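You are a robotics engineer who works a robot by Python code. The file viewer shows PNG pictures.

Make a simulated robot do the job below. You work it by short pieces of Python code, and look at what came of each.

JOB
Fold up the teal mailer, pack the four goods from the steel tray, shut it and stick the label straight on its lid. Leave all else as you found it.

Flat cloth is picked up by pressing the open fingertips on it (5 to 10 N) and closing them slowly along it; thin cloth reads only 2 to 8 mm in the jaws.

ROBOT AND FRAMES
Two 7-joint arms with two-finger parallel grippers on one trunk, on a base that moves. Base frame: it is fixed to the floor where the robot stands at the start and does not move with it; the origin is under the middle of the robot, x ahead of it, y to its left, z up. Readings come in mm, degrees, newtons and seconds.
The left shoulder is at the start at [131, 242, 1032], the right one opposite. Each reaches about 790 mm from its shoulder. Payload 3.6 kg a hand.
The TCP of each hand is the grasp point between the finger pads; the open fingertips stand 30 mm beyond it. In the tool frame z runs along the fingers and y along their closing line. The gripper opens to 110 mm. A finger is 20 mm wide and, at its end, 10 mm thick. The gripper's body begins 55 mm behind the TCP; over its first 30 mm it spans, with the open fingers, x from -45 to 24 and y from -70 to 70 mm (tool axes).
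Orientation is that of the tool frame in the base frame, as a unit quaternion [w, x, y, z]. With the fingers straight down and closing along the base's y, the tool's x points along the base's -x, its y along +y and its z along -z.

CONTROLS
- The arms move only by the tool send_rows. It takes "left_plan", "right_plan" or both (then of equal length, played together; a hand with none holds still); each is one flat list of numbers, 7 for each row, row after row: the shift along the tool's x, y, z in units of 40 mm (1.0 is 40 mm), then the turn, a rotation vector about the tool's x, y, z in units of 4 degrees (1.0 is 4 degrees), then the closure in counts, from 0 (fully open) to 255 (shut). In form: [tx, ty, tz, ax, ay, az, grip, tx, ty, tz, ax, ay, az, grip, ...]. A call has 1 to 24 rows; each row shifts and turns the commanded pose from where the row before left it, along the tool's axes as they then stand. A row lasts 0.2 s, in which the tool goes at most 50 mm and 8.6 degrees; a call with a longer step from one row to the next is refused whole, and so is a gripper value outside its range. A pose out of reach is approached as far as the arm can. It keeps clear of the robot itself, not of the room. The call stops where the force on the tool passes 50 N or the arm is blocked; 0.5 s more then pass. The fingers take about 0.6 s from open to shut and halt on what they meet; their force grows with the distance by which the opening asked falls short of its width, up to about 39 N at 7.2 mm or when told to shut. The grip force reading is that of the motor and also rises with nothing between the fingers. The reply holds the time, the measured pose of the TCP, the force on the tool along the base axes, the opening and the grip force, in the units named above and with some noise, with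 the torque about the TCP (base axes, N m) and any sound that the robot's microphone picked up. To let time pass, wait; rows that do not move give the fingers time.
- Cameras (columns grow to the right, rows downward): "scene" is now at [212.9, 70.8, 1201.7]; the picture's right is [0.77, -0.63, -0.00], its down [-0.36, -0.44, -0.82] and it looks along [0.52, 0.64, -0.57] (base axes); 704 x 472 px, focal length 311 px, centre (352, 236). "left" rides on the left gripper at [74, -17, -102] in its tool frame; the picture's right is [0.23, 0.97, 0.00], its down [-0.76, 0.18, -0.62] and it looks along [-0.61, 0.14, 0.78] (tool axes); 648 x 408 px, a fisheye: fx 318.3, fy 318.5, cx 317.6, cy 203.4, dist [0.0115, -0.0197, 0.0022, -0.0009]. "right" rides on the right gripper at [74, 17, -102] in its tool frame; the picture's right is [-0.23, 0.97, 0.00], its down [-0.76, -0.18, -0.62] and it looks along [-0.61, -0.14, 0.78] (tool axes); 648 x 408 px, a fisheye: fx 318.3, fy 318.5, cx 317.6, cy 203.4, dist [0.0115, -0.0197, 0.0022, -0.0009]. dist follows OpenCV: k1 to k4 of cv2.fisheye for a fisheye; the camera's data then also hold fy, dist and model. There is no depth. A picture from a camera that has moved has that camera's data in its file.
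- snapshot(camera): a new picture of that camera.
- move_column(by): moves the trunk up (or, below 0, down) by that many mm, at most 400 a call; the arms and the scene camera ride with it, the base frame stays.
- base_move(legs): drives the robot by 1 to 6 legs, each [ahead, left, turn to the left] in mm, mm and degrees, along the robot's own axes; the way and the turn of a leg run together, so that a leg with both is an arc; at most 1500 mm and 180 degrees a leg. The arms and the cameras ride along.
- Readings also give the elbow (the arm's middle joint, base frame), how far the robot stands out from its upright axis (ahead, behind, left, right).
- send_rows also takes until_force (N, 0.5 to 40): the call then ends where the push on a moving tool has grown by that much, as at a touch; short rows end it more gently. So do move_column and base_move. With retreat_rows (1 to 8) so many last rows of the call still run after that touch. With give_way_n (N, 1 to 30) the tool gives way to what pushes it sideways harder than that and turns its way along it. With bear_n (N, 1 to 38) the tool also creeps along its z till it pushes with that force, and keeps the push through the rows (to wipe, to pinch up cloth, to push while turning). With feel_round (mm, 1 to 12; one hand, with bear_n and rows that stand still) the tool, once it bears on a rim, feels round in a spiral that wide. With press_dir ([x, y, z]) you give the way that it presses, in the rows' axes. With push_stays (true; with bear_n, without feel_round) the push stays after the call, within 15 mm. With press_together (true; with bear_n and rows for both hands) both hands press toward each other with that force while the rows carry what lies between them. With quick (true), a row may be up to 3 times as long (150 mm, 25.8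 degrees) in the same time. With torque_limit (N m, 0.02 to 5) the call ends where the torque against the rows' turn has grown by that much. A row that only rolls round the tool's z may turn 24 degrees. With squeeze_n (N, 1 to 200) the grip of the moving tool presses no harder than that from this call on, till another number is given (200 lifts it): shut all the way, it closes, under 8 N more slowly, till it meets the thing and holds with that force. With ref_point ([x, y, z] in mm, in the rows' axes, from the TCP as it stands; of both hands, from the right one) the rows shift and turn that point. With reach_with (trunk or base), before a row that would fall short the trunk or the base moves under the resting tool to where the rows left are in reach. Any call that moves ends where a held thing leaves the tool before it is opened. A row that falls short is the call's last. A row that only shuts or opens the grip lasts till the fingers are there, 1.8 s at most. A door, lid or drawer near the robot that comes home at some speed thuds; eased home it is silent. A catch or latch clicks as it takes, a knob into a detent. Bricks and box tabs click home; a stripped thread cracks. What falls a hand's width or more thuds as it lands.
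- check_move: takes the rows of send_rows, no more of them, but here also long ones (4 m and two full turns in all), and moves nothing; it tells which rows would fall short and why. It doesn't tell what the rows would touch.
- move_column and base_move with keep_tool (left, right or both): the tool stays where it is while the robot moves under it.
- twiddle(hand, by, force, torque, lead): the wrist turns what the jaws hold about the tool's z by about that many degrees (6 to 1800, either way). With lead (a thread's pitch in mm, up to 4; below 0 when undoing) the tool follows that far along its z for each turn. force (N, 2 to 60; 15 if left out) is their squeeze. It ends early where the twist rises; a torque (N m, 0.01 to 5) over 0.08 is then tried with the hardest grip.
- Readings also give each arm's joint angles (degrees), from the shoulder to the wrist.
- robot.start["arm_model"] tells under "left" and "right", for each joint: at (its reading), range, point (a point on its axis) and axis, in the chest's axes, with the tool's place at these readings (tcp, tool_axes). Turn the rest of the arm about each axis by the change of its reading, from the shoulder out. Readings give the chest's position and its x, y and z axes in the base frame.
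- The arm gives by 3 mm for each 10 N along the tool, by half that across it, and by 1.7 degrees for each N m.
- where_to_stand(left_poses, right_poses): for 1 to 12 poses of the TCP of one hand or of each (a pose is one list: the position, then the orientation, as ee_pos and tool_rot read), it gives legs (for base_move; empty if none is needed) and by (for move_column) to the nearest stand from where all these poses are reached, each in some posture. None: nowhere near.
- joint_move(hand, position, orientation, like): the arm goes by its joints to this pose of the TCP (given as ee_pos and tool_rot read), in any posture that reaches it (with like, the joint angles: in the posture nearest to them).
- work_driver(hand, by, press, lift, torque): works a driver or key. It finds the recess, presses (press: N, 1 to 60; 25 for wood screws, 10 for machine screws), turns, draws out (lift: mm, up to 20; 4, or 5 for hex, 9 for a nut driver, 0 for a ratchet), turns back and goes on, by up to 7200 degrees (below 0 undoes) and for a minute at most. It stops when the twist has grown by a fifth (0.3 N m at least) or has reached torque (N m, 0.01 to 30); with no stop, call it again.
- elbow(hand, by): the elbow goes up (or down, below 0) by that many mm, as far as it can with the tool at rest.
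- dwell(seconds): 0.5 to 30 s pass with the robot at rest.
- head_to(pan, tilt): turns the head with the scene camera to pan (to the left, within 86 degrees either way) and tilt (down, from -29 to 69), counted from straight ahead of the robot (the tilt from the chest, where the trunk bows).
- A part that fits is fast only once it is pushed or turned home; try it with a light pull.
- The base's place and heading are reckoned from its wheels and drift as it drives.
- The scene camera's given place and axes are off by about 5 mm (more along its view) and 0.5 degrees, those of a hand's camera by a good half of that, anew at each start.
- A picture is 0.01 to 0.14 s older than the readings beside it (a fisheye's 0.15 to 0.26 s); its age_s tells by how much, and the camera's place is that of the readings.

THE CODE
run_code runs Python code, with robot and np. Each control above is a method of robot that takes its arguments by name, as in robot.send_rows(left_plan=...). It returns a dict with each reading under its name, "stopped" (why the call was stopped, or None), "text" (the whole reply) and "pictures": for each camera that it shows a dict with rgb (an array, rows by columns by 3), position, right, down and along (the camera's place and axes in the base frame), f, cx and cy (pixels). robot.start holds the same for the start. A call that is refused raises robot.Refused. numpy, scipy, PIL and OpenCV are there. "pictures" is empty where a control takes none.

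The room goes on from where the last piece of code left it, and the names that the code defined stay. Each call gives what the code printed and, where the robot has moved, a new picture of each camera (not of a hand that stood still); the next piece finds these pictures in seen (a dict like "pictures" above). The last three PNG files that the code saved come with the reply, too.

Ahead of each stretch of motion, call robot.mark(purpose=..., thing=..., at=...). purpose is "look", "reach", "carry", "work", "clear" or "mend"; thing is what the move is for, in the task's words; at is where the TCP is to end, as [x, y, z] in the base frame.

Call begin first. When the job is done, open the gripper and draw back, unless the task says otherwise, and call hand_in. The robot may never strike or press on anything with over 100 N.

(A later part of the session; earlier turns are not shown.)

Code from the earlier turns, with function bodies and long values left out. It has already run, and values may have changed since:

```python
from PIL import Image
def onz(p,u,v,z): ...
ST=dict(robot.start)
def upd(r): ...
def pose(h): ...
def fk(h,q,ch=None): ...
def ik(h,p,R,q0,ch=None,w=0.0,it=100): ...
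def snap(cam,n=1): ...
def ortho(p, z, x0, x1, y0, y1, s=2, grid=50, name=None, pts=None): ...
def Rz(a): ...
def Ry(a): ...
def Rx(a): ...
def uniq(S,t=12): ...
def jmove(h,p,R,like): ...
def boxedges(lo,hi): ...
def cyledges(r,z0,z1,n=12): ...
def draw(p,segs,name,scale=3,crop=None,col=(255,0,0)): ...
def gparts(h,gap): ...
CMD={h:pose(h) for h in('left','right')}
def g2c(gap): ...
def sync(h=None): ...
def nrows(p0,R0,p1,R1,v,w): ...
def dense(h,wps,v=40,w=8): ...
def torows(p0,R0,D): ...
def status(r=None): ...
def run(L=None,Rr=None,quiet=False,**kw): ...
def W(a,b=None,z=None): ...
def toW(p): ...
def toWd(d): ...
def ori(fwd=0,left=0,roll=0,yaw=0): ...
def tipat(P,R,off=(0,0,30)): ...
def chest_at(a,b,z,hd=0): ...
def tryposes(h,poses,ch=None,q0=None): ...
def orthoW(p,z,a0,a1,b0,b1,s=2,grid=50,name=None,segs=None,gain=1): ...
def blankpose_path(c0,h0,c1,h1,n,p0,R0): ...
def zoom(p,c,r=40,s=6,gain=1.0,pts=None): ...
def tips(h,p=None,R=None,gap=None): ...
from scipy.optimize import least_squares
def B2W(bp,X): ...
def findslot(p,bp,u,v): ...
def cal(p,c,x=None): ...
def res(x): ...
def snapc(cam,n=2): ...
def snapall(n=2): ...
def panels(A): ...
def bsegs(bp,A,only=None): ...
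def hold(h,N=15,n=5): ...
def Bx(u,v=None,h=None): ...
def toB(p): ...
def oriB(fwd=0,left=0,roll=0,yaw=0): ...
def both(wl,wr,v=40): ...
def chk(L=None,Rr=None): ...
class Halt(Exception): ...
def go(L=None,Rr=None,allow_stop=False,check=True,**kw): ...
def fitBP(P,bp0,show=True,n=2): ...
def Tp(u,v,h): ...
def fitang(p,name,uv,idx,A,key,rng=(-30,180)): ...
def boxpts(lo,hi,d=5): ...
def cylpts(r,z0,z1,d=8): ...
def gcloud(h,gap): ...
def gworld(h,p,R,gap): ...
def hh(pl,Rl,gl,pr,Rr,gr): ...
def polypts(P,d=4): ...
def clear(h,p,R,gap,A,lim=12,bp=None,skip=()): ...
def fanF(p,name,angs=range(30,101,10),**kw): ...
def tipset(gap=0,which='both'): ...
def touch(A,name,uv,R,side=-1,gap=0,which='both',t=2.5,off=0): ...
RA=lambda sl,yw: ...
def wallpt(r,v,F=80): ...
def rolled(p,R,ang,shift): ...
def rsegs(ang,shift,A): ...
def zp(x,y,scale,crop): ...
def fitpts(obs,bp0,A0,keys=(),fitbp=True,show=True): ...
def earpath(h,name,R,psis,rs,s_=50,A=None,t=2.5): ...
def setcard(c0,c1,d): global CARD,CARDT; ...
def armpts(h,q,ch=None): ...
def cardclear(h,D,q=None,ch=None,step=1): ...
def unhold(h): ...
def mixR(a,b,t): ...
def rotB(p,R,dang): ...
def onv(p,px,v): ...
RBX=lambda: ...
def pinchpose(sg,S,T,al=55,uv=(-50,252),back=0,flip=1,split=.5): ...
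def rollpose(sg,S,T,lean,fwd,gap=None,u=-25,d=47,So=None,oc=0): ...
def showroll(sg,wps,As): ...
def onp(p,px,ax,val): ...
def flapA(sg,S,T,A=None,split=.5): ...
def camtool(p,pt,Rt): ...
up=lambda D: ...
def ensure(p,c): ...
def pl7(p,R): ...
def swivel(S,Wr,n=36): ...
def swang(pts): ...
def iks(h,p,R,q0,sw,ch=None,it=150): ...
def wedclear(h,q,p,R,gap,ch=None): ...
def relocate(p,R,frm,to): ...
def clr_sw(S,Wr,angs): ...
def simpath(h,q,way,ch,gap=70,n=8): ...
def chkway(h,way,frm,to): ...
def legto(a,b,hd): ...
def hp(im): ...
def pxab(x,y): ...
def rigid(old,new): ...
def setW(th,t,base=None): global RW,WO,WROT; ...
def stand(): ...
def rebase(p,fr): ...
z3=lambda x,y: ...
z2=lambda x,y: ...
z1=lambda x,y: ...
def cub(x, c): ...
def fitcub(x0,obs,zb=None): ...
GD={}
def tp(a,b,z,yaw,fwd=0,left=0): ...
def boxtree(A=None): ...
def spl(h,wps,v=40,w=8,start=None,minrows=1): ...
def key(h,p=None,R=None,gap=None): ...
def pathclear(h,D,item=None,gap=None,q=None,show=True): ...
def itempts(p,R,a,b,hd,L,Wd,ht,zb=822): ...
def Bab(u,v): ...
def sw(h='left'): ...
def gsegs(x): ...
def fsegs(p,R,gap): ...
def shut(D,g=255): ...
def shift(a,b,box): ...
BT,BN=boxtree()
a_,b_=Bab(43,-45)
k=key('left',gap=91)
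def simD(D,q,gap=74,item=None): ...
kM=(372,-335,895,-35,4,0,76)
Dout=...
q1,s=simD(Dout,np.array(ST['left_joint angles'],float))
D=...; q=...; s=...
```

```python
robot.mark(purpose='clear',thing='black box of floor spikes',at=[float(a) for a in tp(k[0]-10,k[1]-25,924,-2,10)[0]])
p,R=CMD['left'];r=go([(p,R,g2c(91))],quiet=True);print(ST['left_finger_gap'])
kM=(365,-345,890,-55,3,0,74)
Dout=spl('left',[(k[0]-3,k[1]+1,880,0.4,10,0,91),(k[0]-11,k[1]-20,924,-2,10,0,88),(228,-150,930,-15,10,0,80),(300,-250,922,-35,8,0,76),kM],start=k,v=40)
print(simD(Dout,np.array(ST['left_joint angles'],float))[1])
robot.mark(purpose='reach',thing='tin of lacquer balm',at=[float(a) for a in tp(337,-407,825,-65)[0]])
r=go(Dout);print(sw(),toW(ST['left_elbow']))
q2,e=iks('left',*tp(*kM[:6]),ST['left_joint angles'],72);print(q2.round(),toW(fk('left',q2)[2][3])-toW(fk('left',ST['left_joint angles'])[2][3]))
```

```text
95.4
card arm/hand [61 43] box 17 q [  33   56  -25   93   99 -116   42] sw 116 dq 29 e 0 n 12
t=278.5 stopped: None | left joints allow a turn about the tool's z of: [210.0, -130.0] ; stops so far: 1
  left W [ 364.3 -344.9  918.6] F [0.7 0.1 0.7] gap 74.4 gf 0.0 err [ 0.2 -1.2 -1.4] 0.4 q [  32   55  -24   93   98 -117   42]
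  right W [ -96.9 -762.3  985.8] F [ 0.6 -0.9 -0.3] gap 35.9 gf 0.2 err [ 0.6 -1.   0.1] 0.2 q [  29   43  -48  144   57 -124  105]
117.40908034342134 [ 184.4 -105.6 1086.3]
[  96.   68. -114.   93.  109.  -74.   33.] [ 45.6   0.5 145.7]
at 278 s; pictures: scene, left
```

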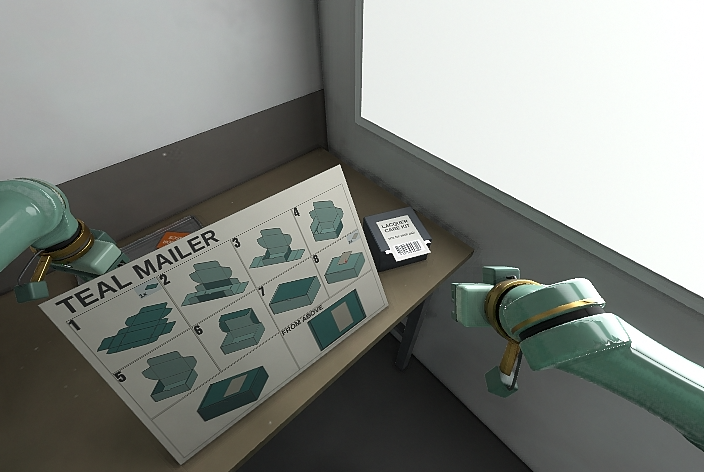

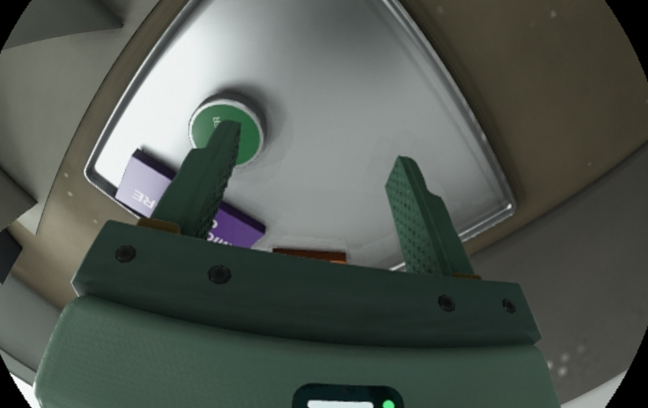

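```python
r=upd(robot.elbow(hand='left',by=145));status(r);print(sw(),toW(ST['left_elbow']))
Q28=snapc('left',2)
def circ(a,b,r,z): C=[W(a+r*np.cos(t),b+r*np.sin(t),z) for t in np.linspace(0,2*np.pi,25)];return list(zip(C[:-1],C[1:]))
draw(Q28,gsegs(GD['purple'])+gsegs(GD['orange'])+circ(336.5,-407,27,834)+circ(336.5,-407,27,823),'p1.png',2.2)
```

```text
t=280.7 stopped: None | stops so far: 1
  left W [ 364.3 -345.2  917.9] F [0.5 0.  0.7] gap 74.4 gf 0.1 err [ 0.2 -1.5 -2.1] 0.3 q [  91   68 -109   93  108  -76   33]
  right W [ -96.8 -761.9  985.6] F [0.2 0.6 0. ] gap 35.9 gf 0.1 err [ 0.7 -0.6 -0.1] 0.2 q [  29   43  -48  143   56 -124  105]
74.25743330447418 [ 226.3 -104.7 1223.8]
at 281 s; pictures: scene, p1.png
```

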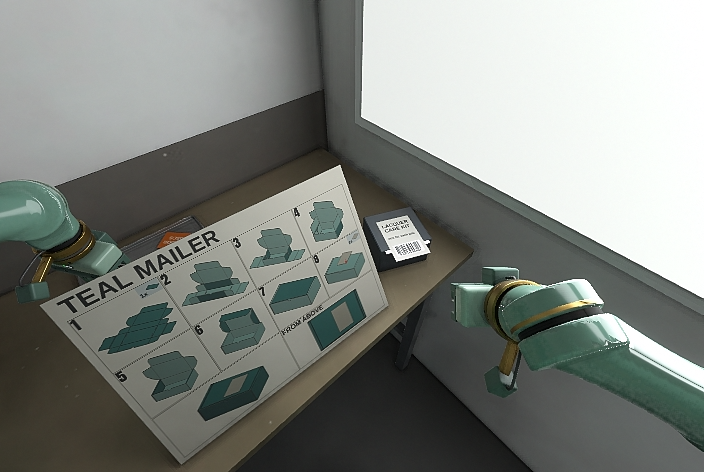

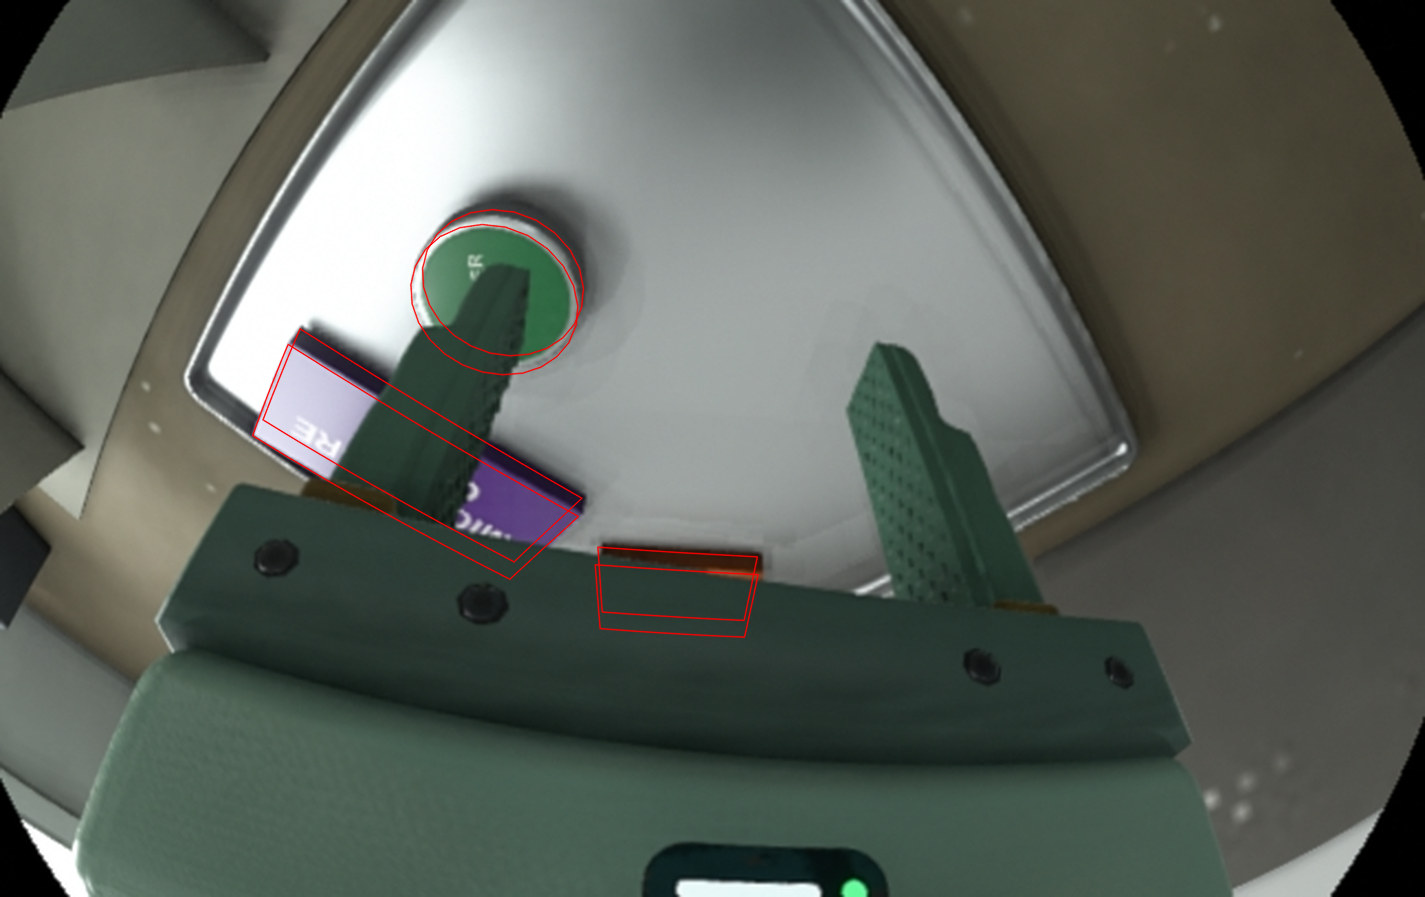

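```python
P=np.array([toW(onz(Q28,*zp(x,y,2.2,(0,0)),833)) for x,y in[(415,285),(490,213),(583,290),(545,357),(440,233),(550,232)]])
S=least_squares(lambda x:np.hypot(P[:,0]-x[0],P[:,1]-x[1])-x[2],[336,-407,27]);print(S.x.round(1),np.abs(S.fun).max().round(1))
ta,tb=336,-405.5
D=spl('left',[(ta+2,tb+4,860,-65,0,0,72),(ta,tb,830,-65,0,0,72)],start=key('left'),v=30)
print(simD(D,np.array(ST['left_joint angles'],float))[1])
r=go(D,quiet=True)
r=go(dense('left',[(*tp(ta,tb,820,-65),None,3)]),until_force=3)
print(np.round(key('left',*pose('left')),1),sw())
```

```text
[ 335.8 -403.2   26.9] 0.7
card arm/hand [45 36] box 149 q [  85   54 -110   85  105  -72   30] sw 72 dq 4 e 0 n 4
t=283.6 stopped: stopped in row 3 (left hand): the force on the tool changed by as much as was asked; the commanded pose now lies on the row's line, as far along as the tool got | left joints allow a turn about the tool's z of: [200.0, -150.0] ; stops so far: 1 ; stopped in row 3 (left hand): the force on the tool changed by as much as was asked; the commanded pose now lies on the row's line, as far along as the tool got
  left W [ 335.9 -404.8  854.4] F [-1.2  0.1  2.5] gap 72.4 gf 0.1 err [0. 0. 0.] 0.3 q [  85   54 -111   85  105  -71   29]
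  right W [ -97.1 -761.9  985.9] F [ 0.1 -0.7  0.3] gap 35.9 gf 0.1 err [ 0.4 -0.7  0.2] 0.1 q [  29   42  -47  144   57 -125  105]
[ 335.8 -404.8  824.4  -65.2   -0.2   -0.1   72. ] 70.7620767154504
at 284 s; pictures: scene, left
```

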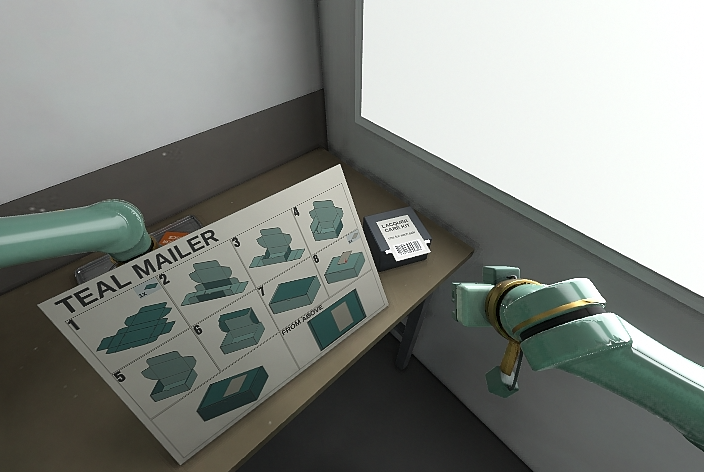

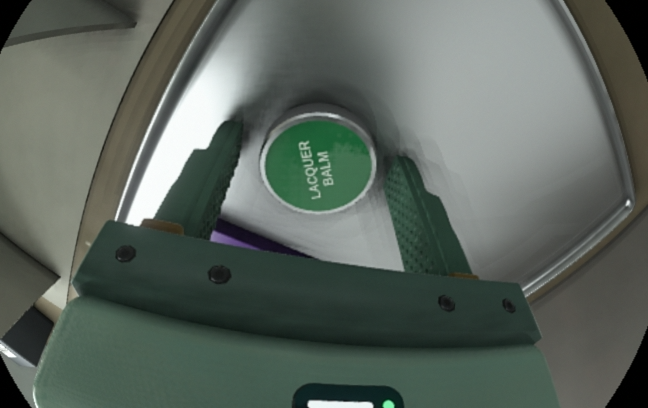

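```python
kG=(ta,tb+1,826,-65,0,0,54);pG,RG=tp(*kG[:6])
r=go([(pG,RG,255)],squeeze_n=16)
IT=(cylpts(27,0,11)@np.eye(3));IT=IT*[1,1,-1]+[0,0,31]
at,bt=Bab(-28,64)
D2=shut(spl('left',[(341,-397,868,-65,0,0,54),(335,-305,915,-55,0,0,54),(232,-160,935,-45,0,0,54),(at+5,bt-50,928,-37,0,0,54),(at,bt,895,-35,0,0,54)],start=kG,v=42))
q=pathclear('left',D2+shut(spl('left',[(at,bt,826,-35,0,0,54)],start=(at,bt,895,-35,0,0,54))),IT,gap=58);print(q.round())
```

```text
t=284.9 stopped: None | left joints allow a turn about the tool's z of: [200.0, -150.0] ; stops so far: 1
  left W [ 335.  -405.4  855.8] F [0.7 0.5 0.4] gap 52.8 gf 13.2 err [-1.  -0.9 -0.2] 0.1 q [  85   55 -111   86  105  -71   30]
  right W [ -97.  -761.9  985.9] F [-0.6  0.  -0.5] gap 35.9 gf 0.1 err [ 0.5 -0.7  0.2] 0.1 q [  29   42  -47  144   57 -125  105]
[ 341 -398  866] box 176 cam/DR card 46 cam arm 61 sw 73
[ 340 -369  893] box 153 cam/DR card 50 cam arm 73 sw 74
[ 337 -331  908] box 126 cam/DR card 56 body arm 77 sw 76
[ 332 -292  918] box 105 cam/DR card 55 body arm 76 sw 77
[ 311 -258  925] box 71 body/DR card 55 body arm 71 sw 79
[ 284 -228  930] box 49 body/DR card 54 body arm 71 sw 81
[ 256 -198  933] box 43 f+/DR card 68 body arm 84 sw 82
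[ 234 -164  935] box 42 f+/DR card 100 body arm 112 sw 83
[ 220 -126  935] box 36 f+/SR card 138 body arm 149 sw 83
[210 -86 934] box 33 item/IR card 176 body arm 188 sw 83
[200 -47 933] box 32 item/IR card 215 body arm 227 sw 84
[192  -7 932] box 44 f-/PR card 255 body arm 267 sw 84
[186  34 930] box 39 f-/F card 295 body arm 275 sw 85
[181  72 921] box 30 f-/F card 333 body arm 275 sw 86
[178 104 895] box 12 f+/IL card 363 body arm 275 sw 87
[178 104 860] box 7 f+/IL card 362 body arm 275 sw 88
[178 104 826] box 7 f+/IL card 361 body arm 275 sw 88
[ 116.  145. -122.   96.   96.  -87.   -9.]
at 285 s; pictures: scene, left
```

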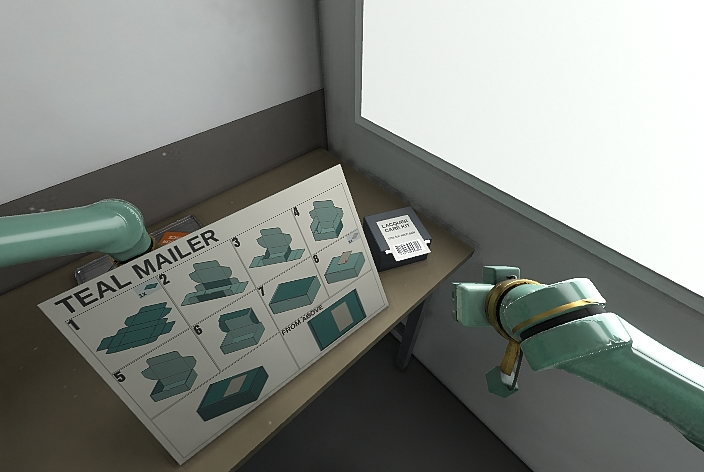

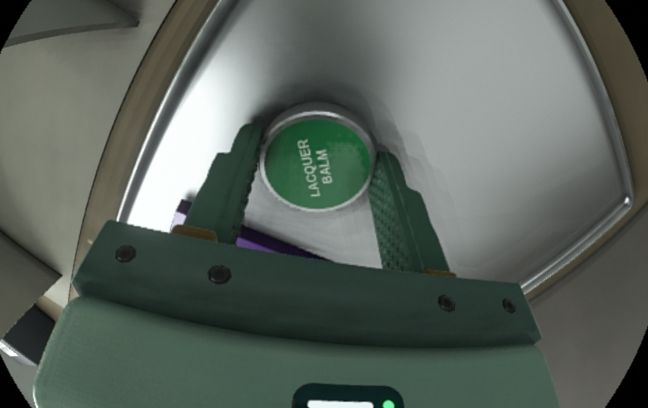

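```python
robot.mark(purpose='carry',thing='tin of lacquer balm',at=[float(a) for a in tp(at,bt,826,-35)[0]])
D2=shut(spl('left',[(341,-397,868,-65,0,0,54),(335,-305,915,-55,0,0,54),(232,-160,935,-45,0,0,54),(at+5,bt-50,928,-37,0,0,54),(at+1,bt-8,915,-35,0,0,54)],start=kG,v=42))
D2+=shut([(*tp(at+1,bt-4,907,-35),0)])
r=go(D2);print(sw(),toW(ST['left_elbow']))
Q29=snapc('left',2);p=Q29
i1=orthoW(p,900,110,320,-110,180,s=3,gain=2.0);i2=orthoW(p,824,110,320,-110,180,s=3,gain=2.5)
Image.fromarray(np.hstack([i1,i2])).save('p1.png')
```

```text
t=288.4 stopped: None | left joints allow a turn about the tool's z of: [170.0, -230.0] ; stops so far: 1
  left W [177.9 101.  937. ] F [ 0.4  0.1 -0.8] gap 52.8 gf 13.5 err [-1.2  1.2  0. ] 0.3 q [  90  141 -111  104  110  -76   -9]
  right W [ -97.  -762.1  986. ] F [-0.4 -0.3  0.5] gap 35.9 gf 0.0 err [ 0.5 -0.9  0.3] 0.1 q [  29   42  -47  144   57 -125  105]
69.99590449976914 [ -85.9   94.6 1249.8]
at 288 s; pictures: scene, left, p1.png
```

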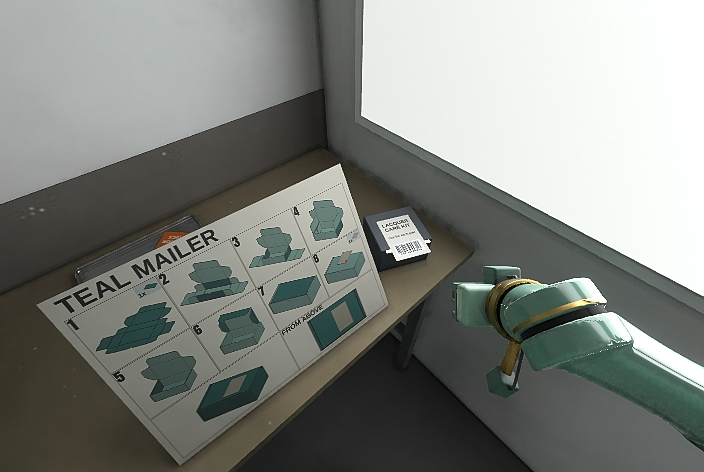

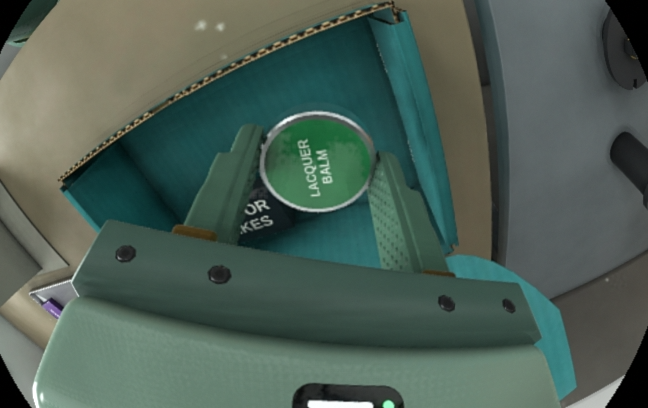

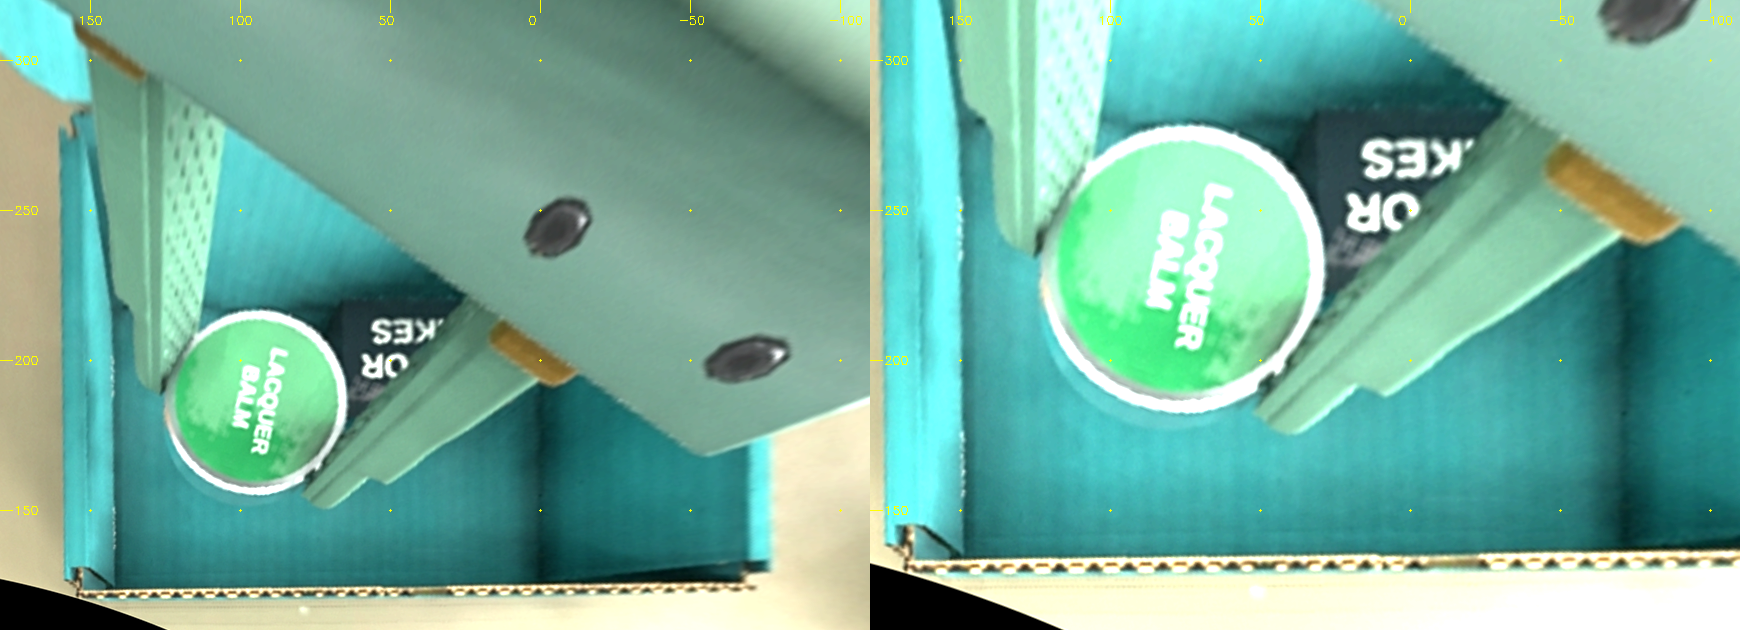

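```python
BP=np.array([206.5,39.3,0.6]);BT,BN=boxtree()
D=shut(spl('left',[(at+1,bt-2,880,-35,0,0,54),(at+1,bt-2,833,-35,0,0,54)],start=key('left'),v=28))
r=go(D,quiet=True)
r=go(shut(dense('left',[(*tp(at+1,bt-2,822,-35),255,3)])),until_force=3.5)
print(np.round(key('left',*pose('left')),1),sw())
```

```text
t=290.8 stopped: stopped in row 3 (left hand): the force on the tool changed by as much as was asked; the commanded pose now lies on the row's line, as far along as the tool got | left joints allow a turn about the tool's z of: [160.0, -230.0] ; stops so far: 1 ; stopped in row 3 (left hand): the force on the tool changed by as much as was asked; the commanded pose now lies on the row's line, as far along as the tool got
  left W [178.5 100.7 855. ] F [ 0.5 -0.6  1.3] gap 52.8 gf 13.7 err [0. 0. 0.] 0.2 q [  98  134 -128   96  102  -63  -13]
  right W [ -96.7 -761.8  986.2] F [-0.6 -0.2 -0.2] gap 35.9 gf 0.1 err [ 0.8 -0.6  0.5] 0.1 q [  29   43  -48  143   56 -124  105]
[178.5 100.7 825.  -35.1   0.1  -0.1   0. ] 63.2340384297511
at 291 s; pictures: scene, left
```

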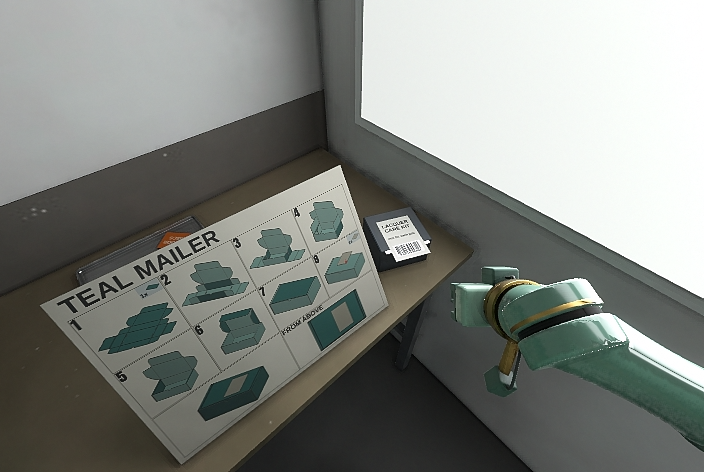

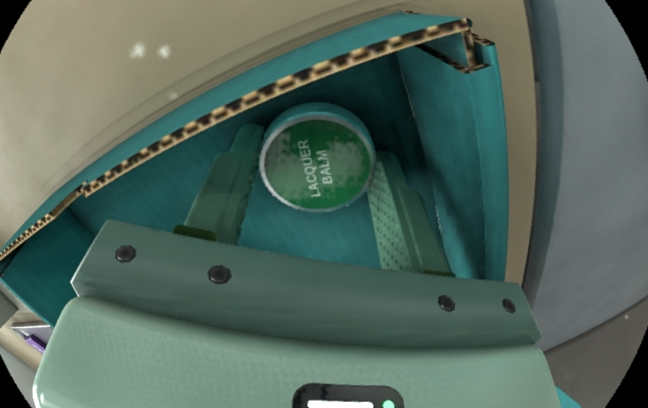

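```python
k=key('left',gap=58)
kM=(430,-385,893,-44,13,0,90)
Dout=spl('left',[(k[0],k[1]-1,885,-35,0,0,58),(k[0]+6,k[1]-32,930,-33,0,0,60),(230,-150,935,-28,4,0,66),(325,-270,925,-34,8,0,78),kM],start=k,v=42)
q1,s=simD(Dout,np.array(ST['left_joint angles'],float),62);print(s)
print(simD(spl('left',[(484,-470,862,-46,15,0,90),(486,-472,827,-46,15,0,90)],start=kM),q1,90)[1])
robot.mark(purpose='clear',thing='tin of lacquer balm',at=[float(a) for a in tp(k[0]+6,k[1]-32,930,-33)[0]])
p,R=CMD['left'];r=go([(p,R,g2c(58))],quiet=True);print(ST['left_finger_gap'])
robot.mark(purpose='reach',thing='orange pack of floor discs',at=[float(a) for a in tp(486,-472,828,-46,15)[0]])
r=go(Dout);print(sw(),toW(ST['left_elbow']))
q=np.array(ST['left_joint angles'],float);print(wedclear('left',q,*pose('left'),90))
print(simD(spl('left',[(484,-470,862,-46,15,0,90),(486,-472,827,-46,15,0,90)],start=kM),q,90)[1])
```

```text
card arm/hand [66 49] box 9 q [ 77  63 -88  81 100 -73  38] sw 84 dq 10 e 0 n 16
card arm/hand [ 23 111] box 188 q [ 73  35 -84  36 103 -65  14] sw 89 dq 14 e 0 n 4
58.1
t=295.6 stopped: None | left joints allow a turn about the tool's z of: [210.0, -130.0] ; stops so far: 1
  left W [ 423.8 -379.3  924.7] F [-0.3 -0.7 -0.3] gap 89.8 gf 0.1 err [-1.4  1.   2.5] 0.3 q [ 77  63 -88  82 100 -73  38]
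  right W [ -97.3 -760.2  986.4] F [ 0.3  0.  -0.4] gap 35.9 gf 0.1 err [0.2 1.  0.7] 0.1 q [  29   42  -48  143   56 -124  105]
83.52223025119076 [ 229.5 -124.2 1188.5]
(98, 92, 'cam')
card arm/hand [ 23 111] box 188 q [ 73  35 -84  36 103 -65  14] sw 89 dq 14 e 0 n 4
at 296 s; pictures: scene, left
```

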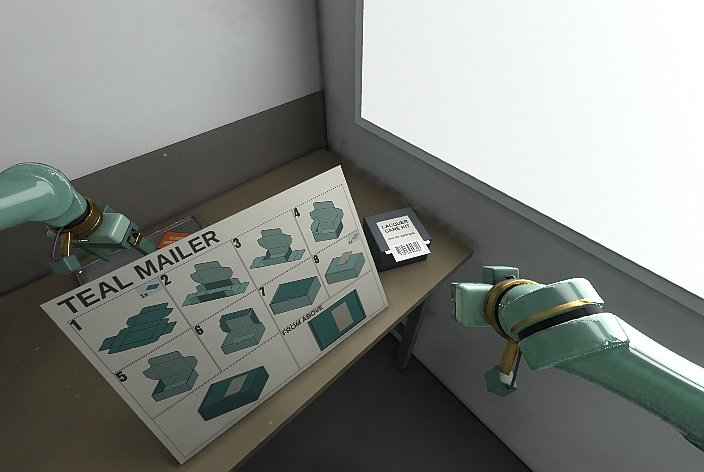

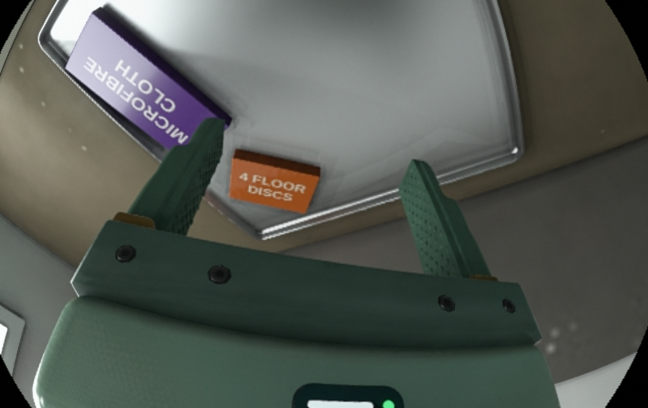

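```python
r=upd(robot.elbow(hand='left',by=45));status(r);print(sw(),toW(ST['left_elbow']))
q=np.array(ST['left_joint angles'],float)
print(simD(spl('left',[(484,-470,862,-46,15,0,90),(486,-472,827,-46,15,0,90)],start=kM),q,90)[1])
Q30=snapc('left',3)
for k_ in('purple','orange'): GD[k_][5]=824
draw(Q30,gsegs(GD['purple'])+gsegs(GD['orange'])+fsegs(*tp(486,-472,828,-46,15),88),'p1.png',4,(20,0,360,260))
orthoW(Q30,834,250,570,-560,-400,s=4,name='p2.png',gain=1.2);print(toW(Q30['position']))
```

```text
t=296.9 stopped: None | stops so far: 1
  left W [ 423.6 -380.5  922.6] F [-0.8  0.7  0.3] gap 89.8 gf 0.3 err [-1.6 -0.2  0.4] 0.3 q [  99   61 -120   82  107  -59   35]
  right W [ -97.  -761.2  986.7] F [0.3 0.1 0.2] gap 35.9 gf 0.1 err [0.5 0.  1. ] 0.1 q [  29   42  -48  143   56 -124  105]
67.2534086925775 [ 243.9 -138.5 1236.1]
card arm/hand [ 40 111] box 188 q [  81   34 -110   36  123  -56   10] sw 66 dq 14 e 0 n 4
[ 343.4 -325.5 1004.4]
at 297 s; pictures: scene, p1.png, p2.png
```

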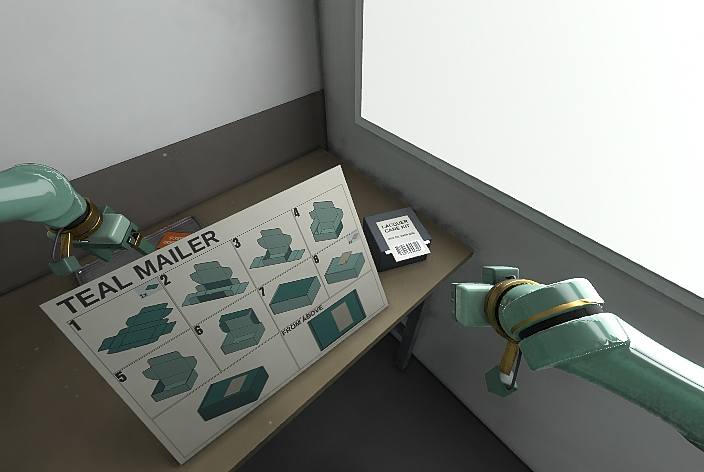

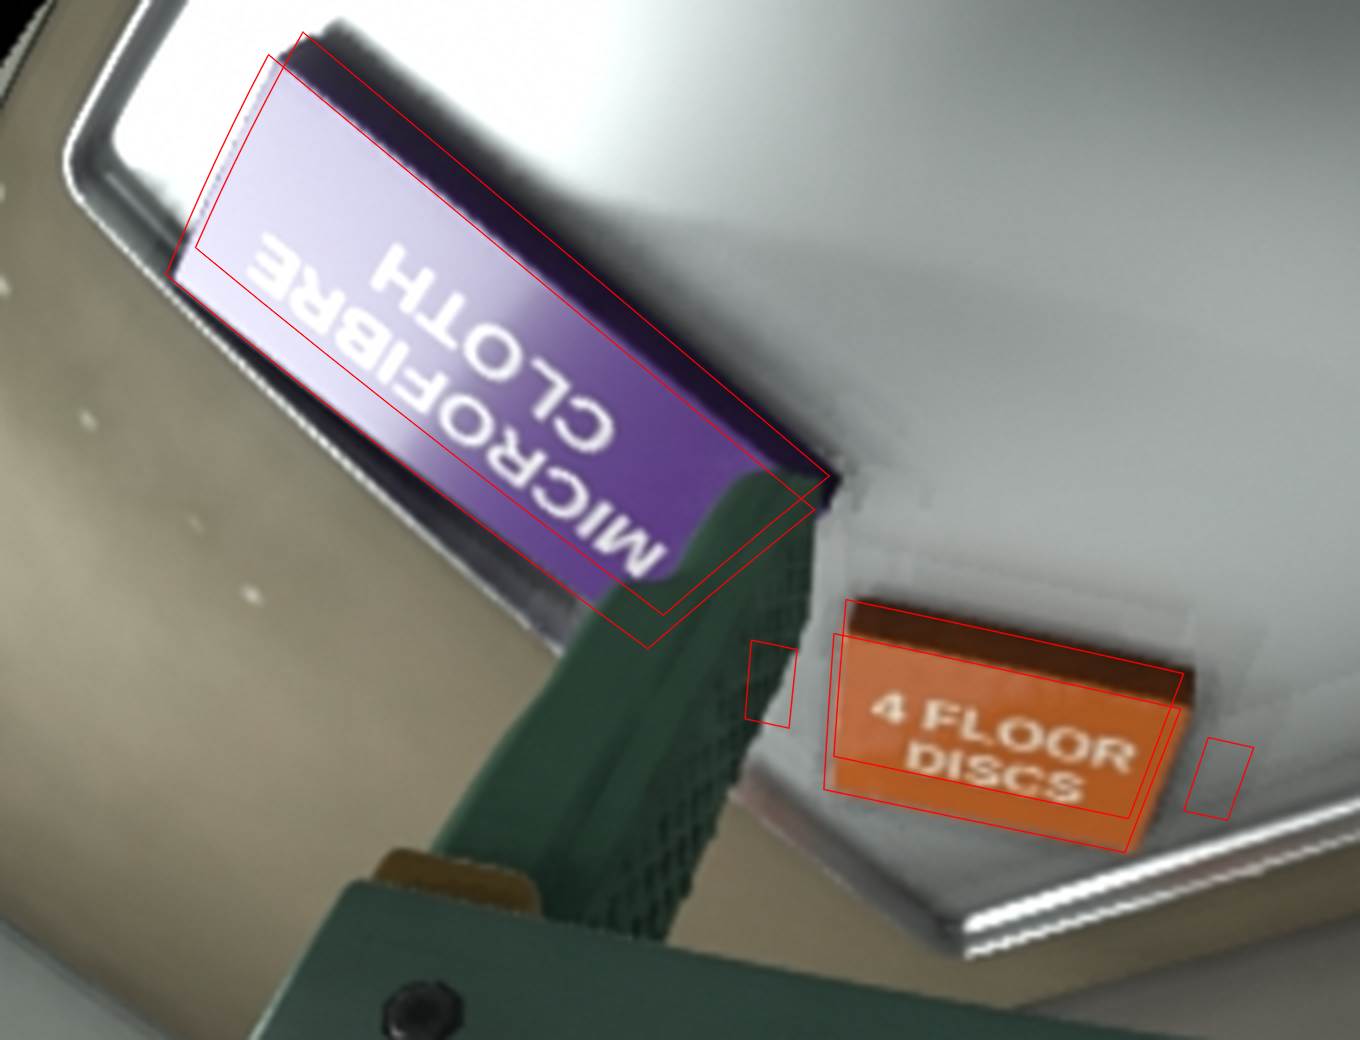

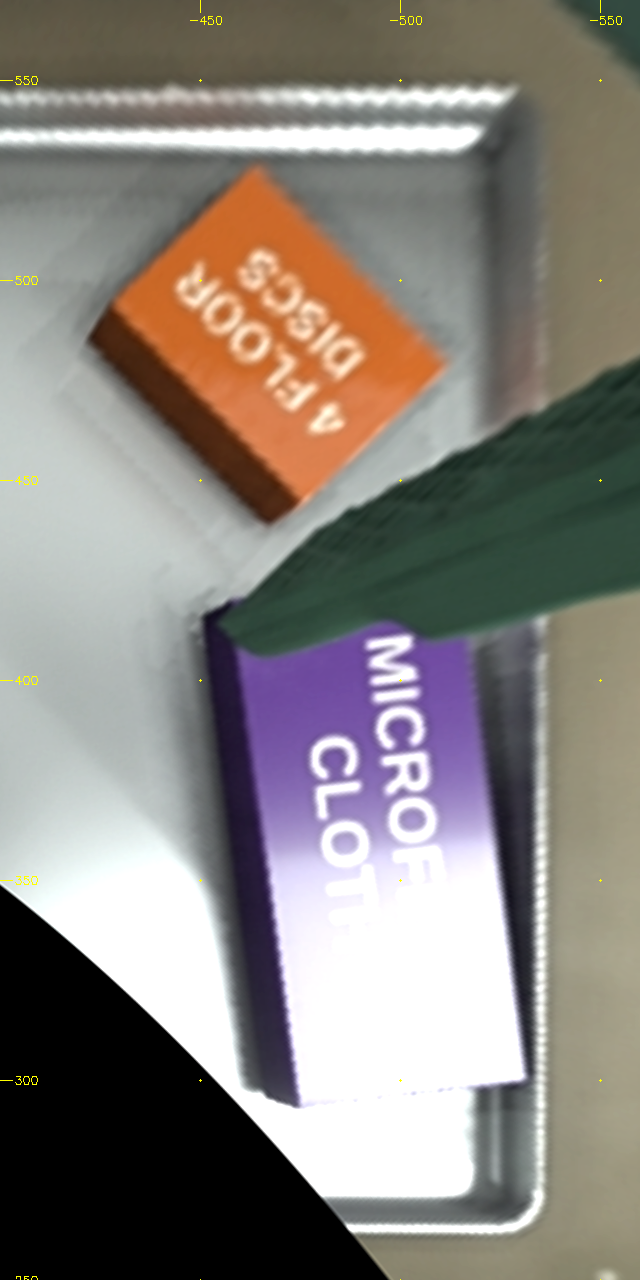

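```python
oa,ob,oy=487,-470.3,-47.3
robot.mark(purpose='reach',thing='orange pack of floor discs',at=[float(a) for a in tp(oa,ob,828,oy,15)[0]])
D=spl('left',[(oa-4,ob+5,864,oy,15,0,88),(oa,ob,833,oy,15,0,88)],start=key('left'),v=32)
r=go(D,quiet=True);print(sw(),wedclear('left',np.array(ST['left_joint angles'],float),*pose('left'),90))
r=go(dense('left',[(*tp(oa,ob,823,oy,15),None,3)]),until_force=3)
kk=key('left',*pose('left'));print(np.round(kk,1),sw())
if r.get('stopped') and kk[2]<830:
    kG=(oa,ob,kk[2]+1.3,oy,15,0,70);pG,RG=tp(*kG[:6]);r=go([(pG,RG,255)],squeeze_n=16)
```

```text
68.4845550737018 (47, 140, 'cam')
t=299.8 stopped: stopped in row 3 (left hand): the force on the tool changed by as much as was asked; the commanded pose now lies on the row's line, as far along as the tool got | left joints allow a turn about the tool's z of: [180.0, -170.0] ; stops so far: 1 ; stopped in row 3 (left hand): the force on the tool changed by as much as was asked; the commanded pose now lies on the row's line, as far along as the tool got
  left W [ 482.  -465.2  856.8] F [-0.7  0.3 -0.2] gap 88.9 gf 0.1 err [0. 0. 0.] 0.3 q [  80   35 -106   36  121  -58    9]
  right W [ -97.4 -761.1  986.8] F [ 0.1 -0.4 -0.4] gap 35.9 gf 0.1 err [0.1 0.1 1.1] 0.1 q [  29   42  -48  143   56 -124  105]
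[ 487.1 -470.9  827.8  -47.4   14.8   -0.1   88. ] 68.9870050200194
t=301.1 stopped: None | left joints allow a turn about the tool's z of: [180.0, -170.0] ; stops so far: 1
  left W [ 481.6 -463.3  857.2] F [-0.6  0.7  0.6] gap 69.7 gf 14.6 err [-0.1  1.3 -0.9] 0.3 q [  80   36 -107   37  120  -58    9]
  right W [ -97.3 -761.   986.8] F [ 0.2 -0.4  0.1] gap 35.9 gf 0.1 err [0.2 0.2 1.1] 0.1 q [  29   42  -48  143   56 -124  105]
at 301 s; pictures: scene, left
```

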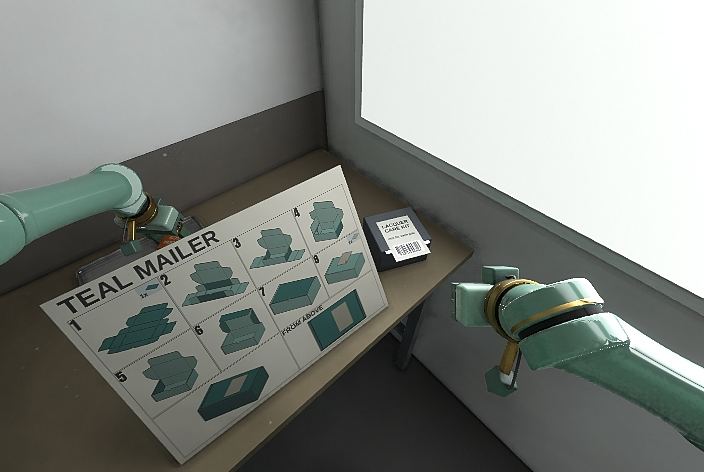

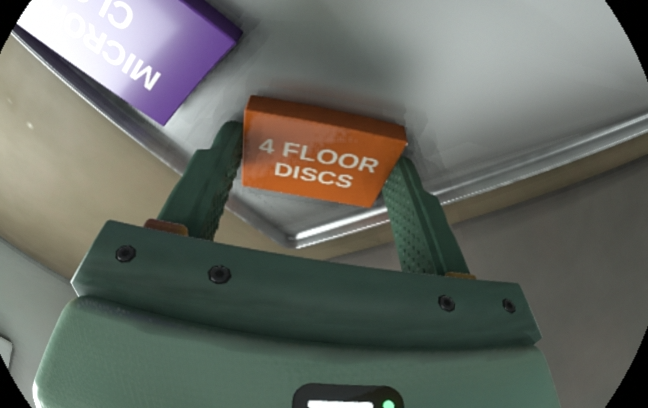

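```python
Q31=snapc('left',2)
IT=itempts(pG,RG,oa,ob,oy+90,70,50,10,824.5)
ao,bo=Bab(44,52)
D2=shut(spl('left',[(476,-460,868,-46,15,0,70),(325,-272,925,-28,15,0,70),(232,-150,935,-12,15,0,70),(ao-22,bo-45,928,0,15,0,70),(ao-8,bo-6,912,0.6,15,0,70)],start=kG,v=42))
D2+=shut([(*tp(ao-6,bo-2,904,0.6,15),0)])
q=pathclear('left',D2+shut(spl('left',[(ao,bo,828,0.6,15,0,70)],start=(ao-6,bo-2,904,0.6,15,0,70))),IT,gap=74);print(q.round())
```

```text
[ 477 -461  867] box 232 cam/DR card 134 cam arm 80 sw 68
[ 454 -435  887] box 207 cam/DR card 111 cam arm 99 sw 68
[ 429 -405  900] box 183 cam/DR card 85 cam arm 102 sw 68
[ 405 -374  908] box 163 cam/DR card 58 cam arm 95 sw 70
[ 380 -343  915] box 137 body/DR card 42 cam arm 82 sw 72
[ 355 -311  920] box 104 body/DR card 46 cam arm 63 sw 75
[ 330 -279  924] box 77 body/DR card 44 body arm 55 sw 78
[ 304 -249  928] box 59 f+/DR card 44 body arm 58 sw 81
[ 275 -220  931] box 43 f+/DR card 55 f- arm 71 sw 83
[ 248 -190  934] box 45 f+/DR card 77 f- arm 96 sw 85
[ 232 -153  935] box 40 item/DR card 113 f- arm 131 sw 86
[ 230 -112  935] box 30 item/PR card 153 f- arm 170 sw 87
[229 -71 934] box 29 item/PR card 194 f- arm 208 sw 87
[229 -30 933] box 28 item/PR card 235 f- arm 247 sw 87
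[228  11 931] box 43 item/L card 275 f- arm 278 sw 87
[228  51 927] box 42 item/L card 315 body arm 278 sw 84
[242  86 912] box 22 f+/PL card 349 body arm 278 sw 85
[244  90 904] box 16 f+/PL card 353 body arm 278 sw 85
[247  91 866] box 10 f+/PL card 352 body arm 278 sw 85
[250  92 828] box 8 item/B card 352 body arm 278 sw 85
[ 116.  141. -126.   95.   88.  -64.   23.]
at 301 s; pictures: none, as the robot has not moved
```

```python
robot.mark(purpose='carry',thing='orange pack of floor discs',at=[float(a) for a in tp(ao,bo,828,0.6,15)[0]])
r=go(D2);print(sw(),toW(ST['left_elbow']))
Q32=snapc('left',2);p=Q32
i1=orthoW(p,900,110,320,-110,180,s=3,gain=2.0);i2=orthoW(p,824,110,320,-110,180,s=3,gain=2.5)
Image.fromarray(np.hstack([i1,i2])).save('p1.png')
```

```text
t=305.1 stopped: None | left joints allow a turn about the tool's z of: [200.0, -200.0] ; stops so far: 1
  left W [236.   91.7 930.3] F [ 0.  -0.3 -0.4] gap 69.6 gf 13.6 err [-0.2  2.  -2.7] 0.1 q [  88  137 -114  104   99  -52   24]
  right W [ -97.5 -760.9  986.9] F [0.9 0.2 0. ] gap 35.9 gf 0.0 err [-0.   0.3  1.2] 0.1 q [  29   43  -48  143   56 -124  104]
65.63005189563098 [ -65.7   94.2 1263.3]
at 305 s; pictures: scene, left, p1.png
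```

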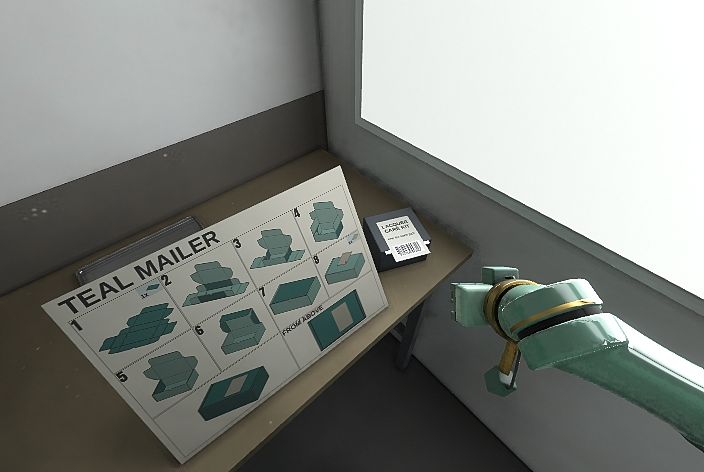

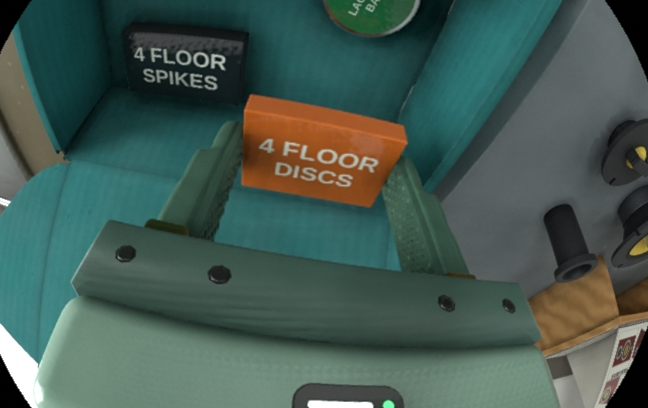

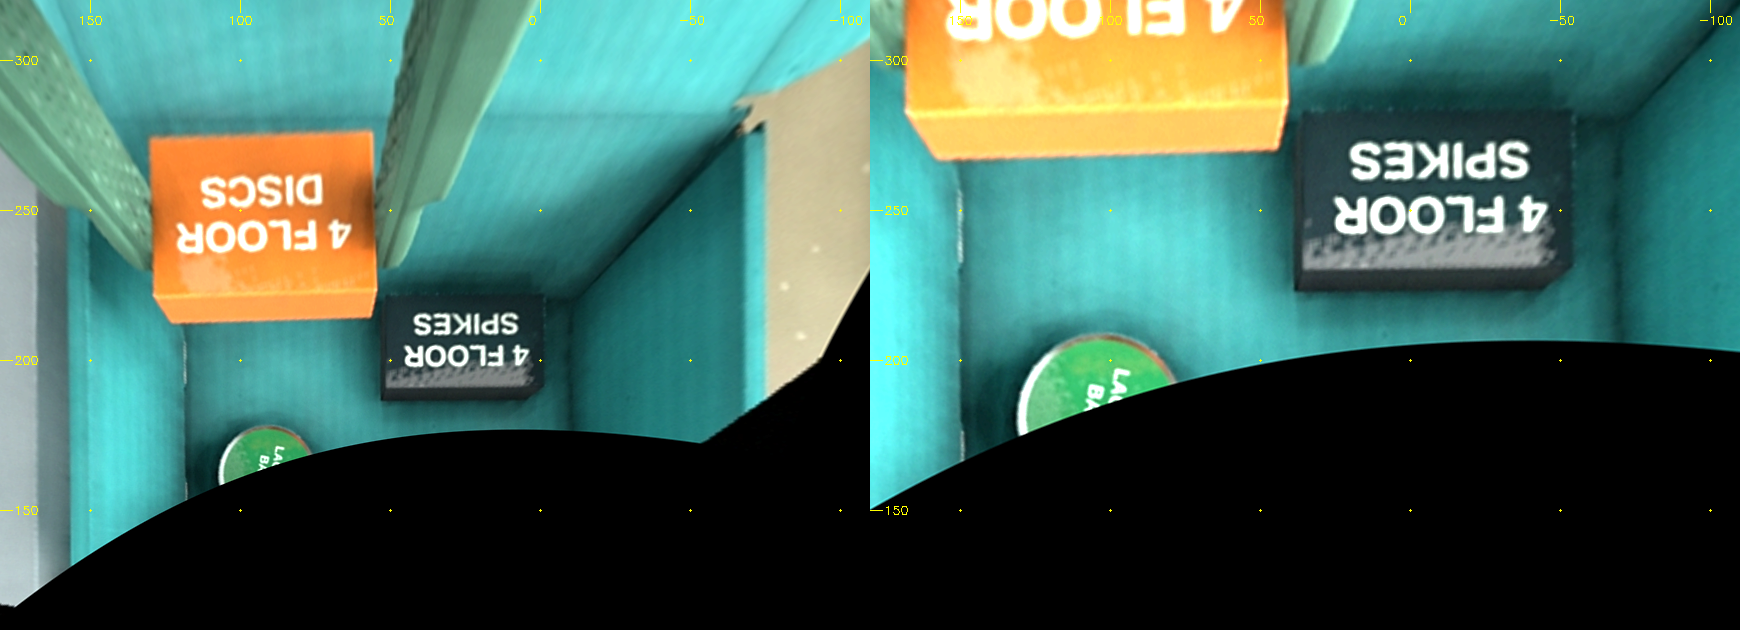

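```python
ao,bo=253.5,90.5
D=shut(spl('left',[(ao-1,bo,872,1.5,15,0,70),(ao,bo,836,1.5,15,0,70)],start=key('left'),v=26))
r=go(D,quiet=True)
r=go(shut(dense('left',[(*tp(ao,bo,825,1.5,15),255,3)])),until_force=3.5)
print(np.round(key('left',*pose('left')),1),sw())
# purple: measure from the last close view
orthoW(Q31,834,330,480,-560,-440,s=6,name='p2.png',gain=1.2);print(toW(Q31['position']))
```

```text
t=307.4 stopped: stopped in row 3 (left hand): the force on the tool changed by as much as was asked; the commanded pose now lies on the row's line, as far along as the tool got | left joints allow a turn about the tool's z of: [190.0, -150.0] ; stops so far: 1 ; stopped in row 3 (left hand): the force on the tool changed by as much as was asked; the commanded pose now lies on the row's line, as far along as the tool got
  left W [245.3  91.1 856.8] F [ 0.7 -0.4  0. ] gap 69.6 gf 13.9 err [0. 0. 0.] 0.2 q [  96  130 -129   95   93  -42   23]
  right W [ -97.5 -760.9  986.8] F [ 0.2 -1.2  0.3] gap 35.9 gf 0.2 err [-0.   0.3  1.1] 0.1 q [  29   42  -47  144   57 -125  105]
[253.1  91.3 827.8   1.5  15.2  -0.1   0. ] 60.488298383944276
[ 401.9 -401.6  934.9]
at 307 s; pictures: scene, left, p2.png
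```

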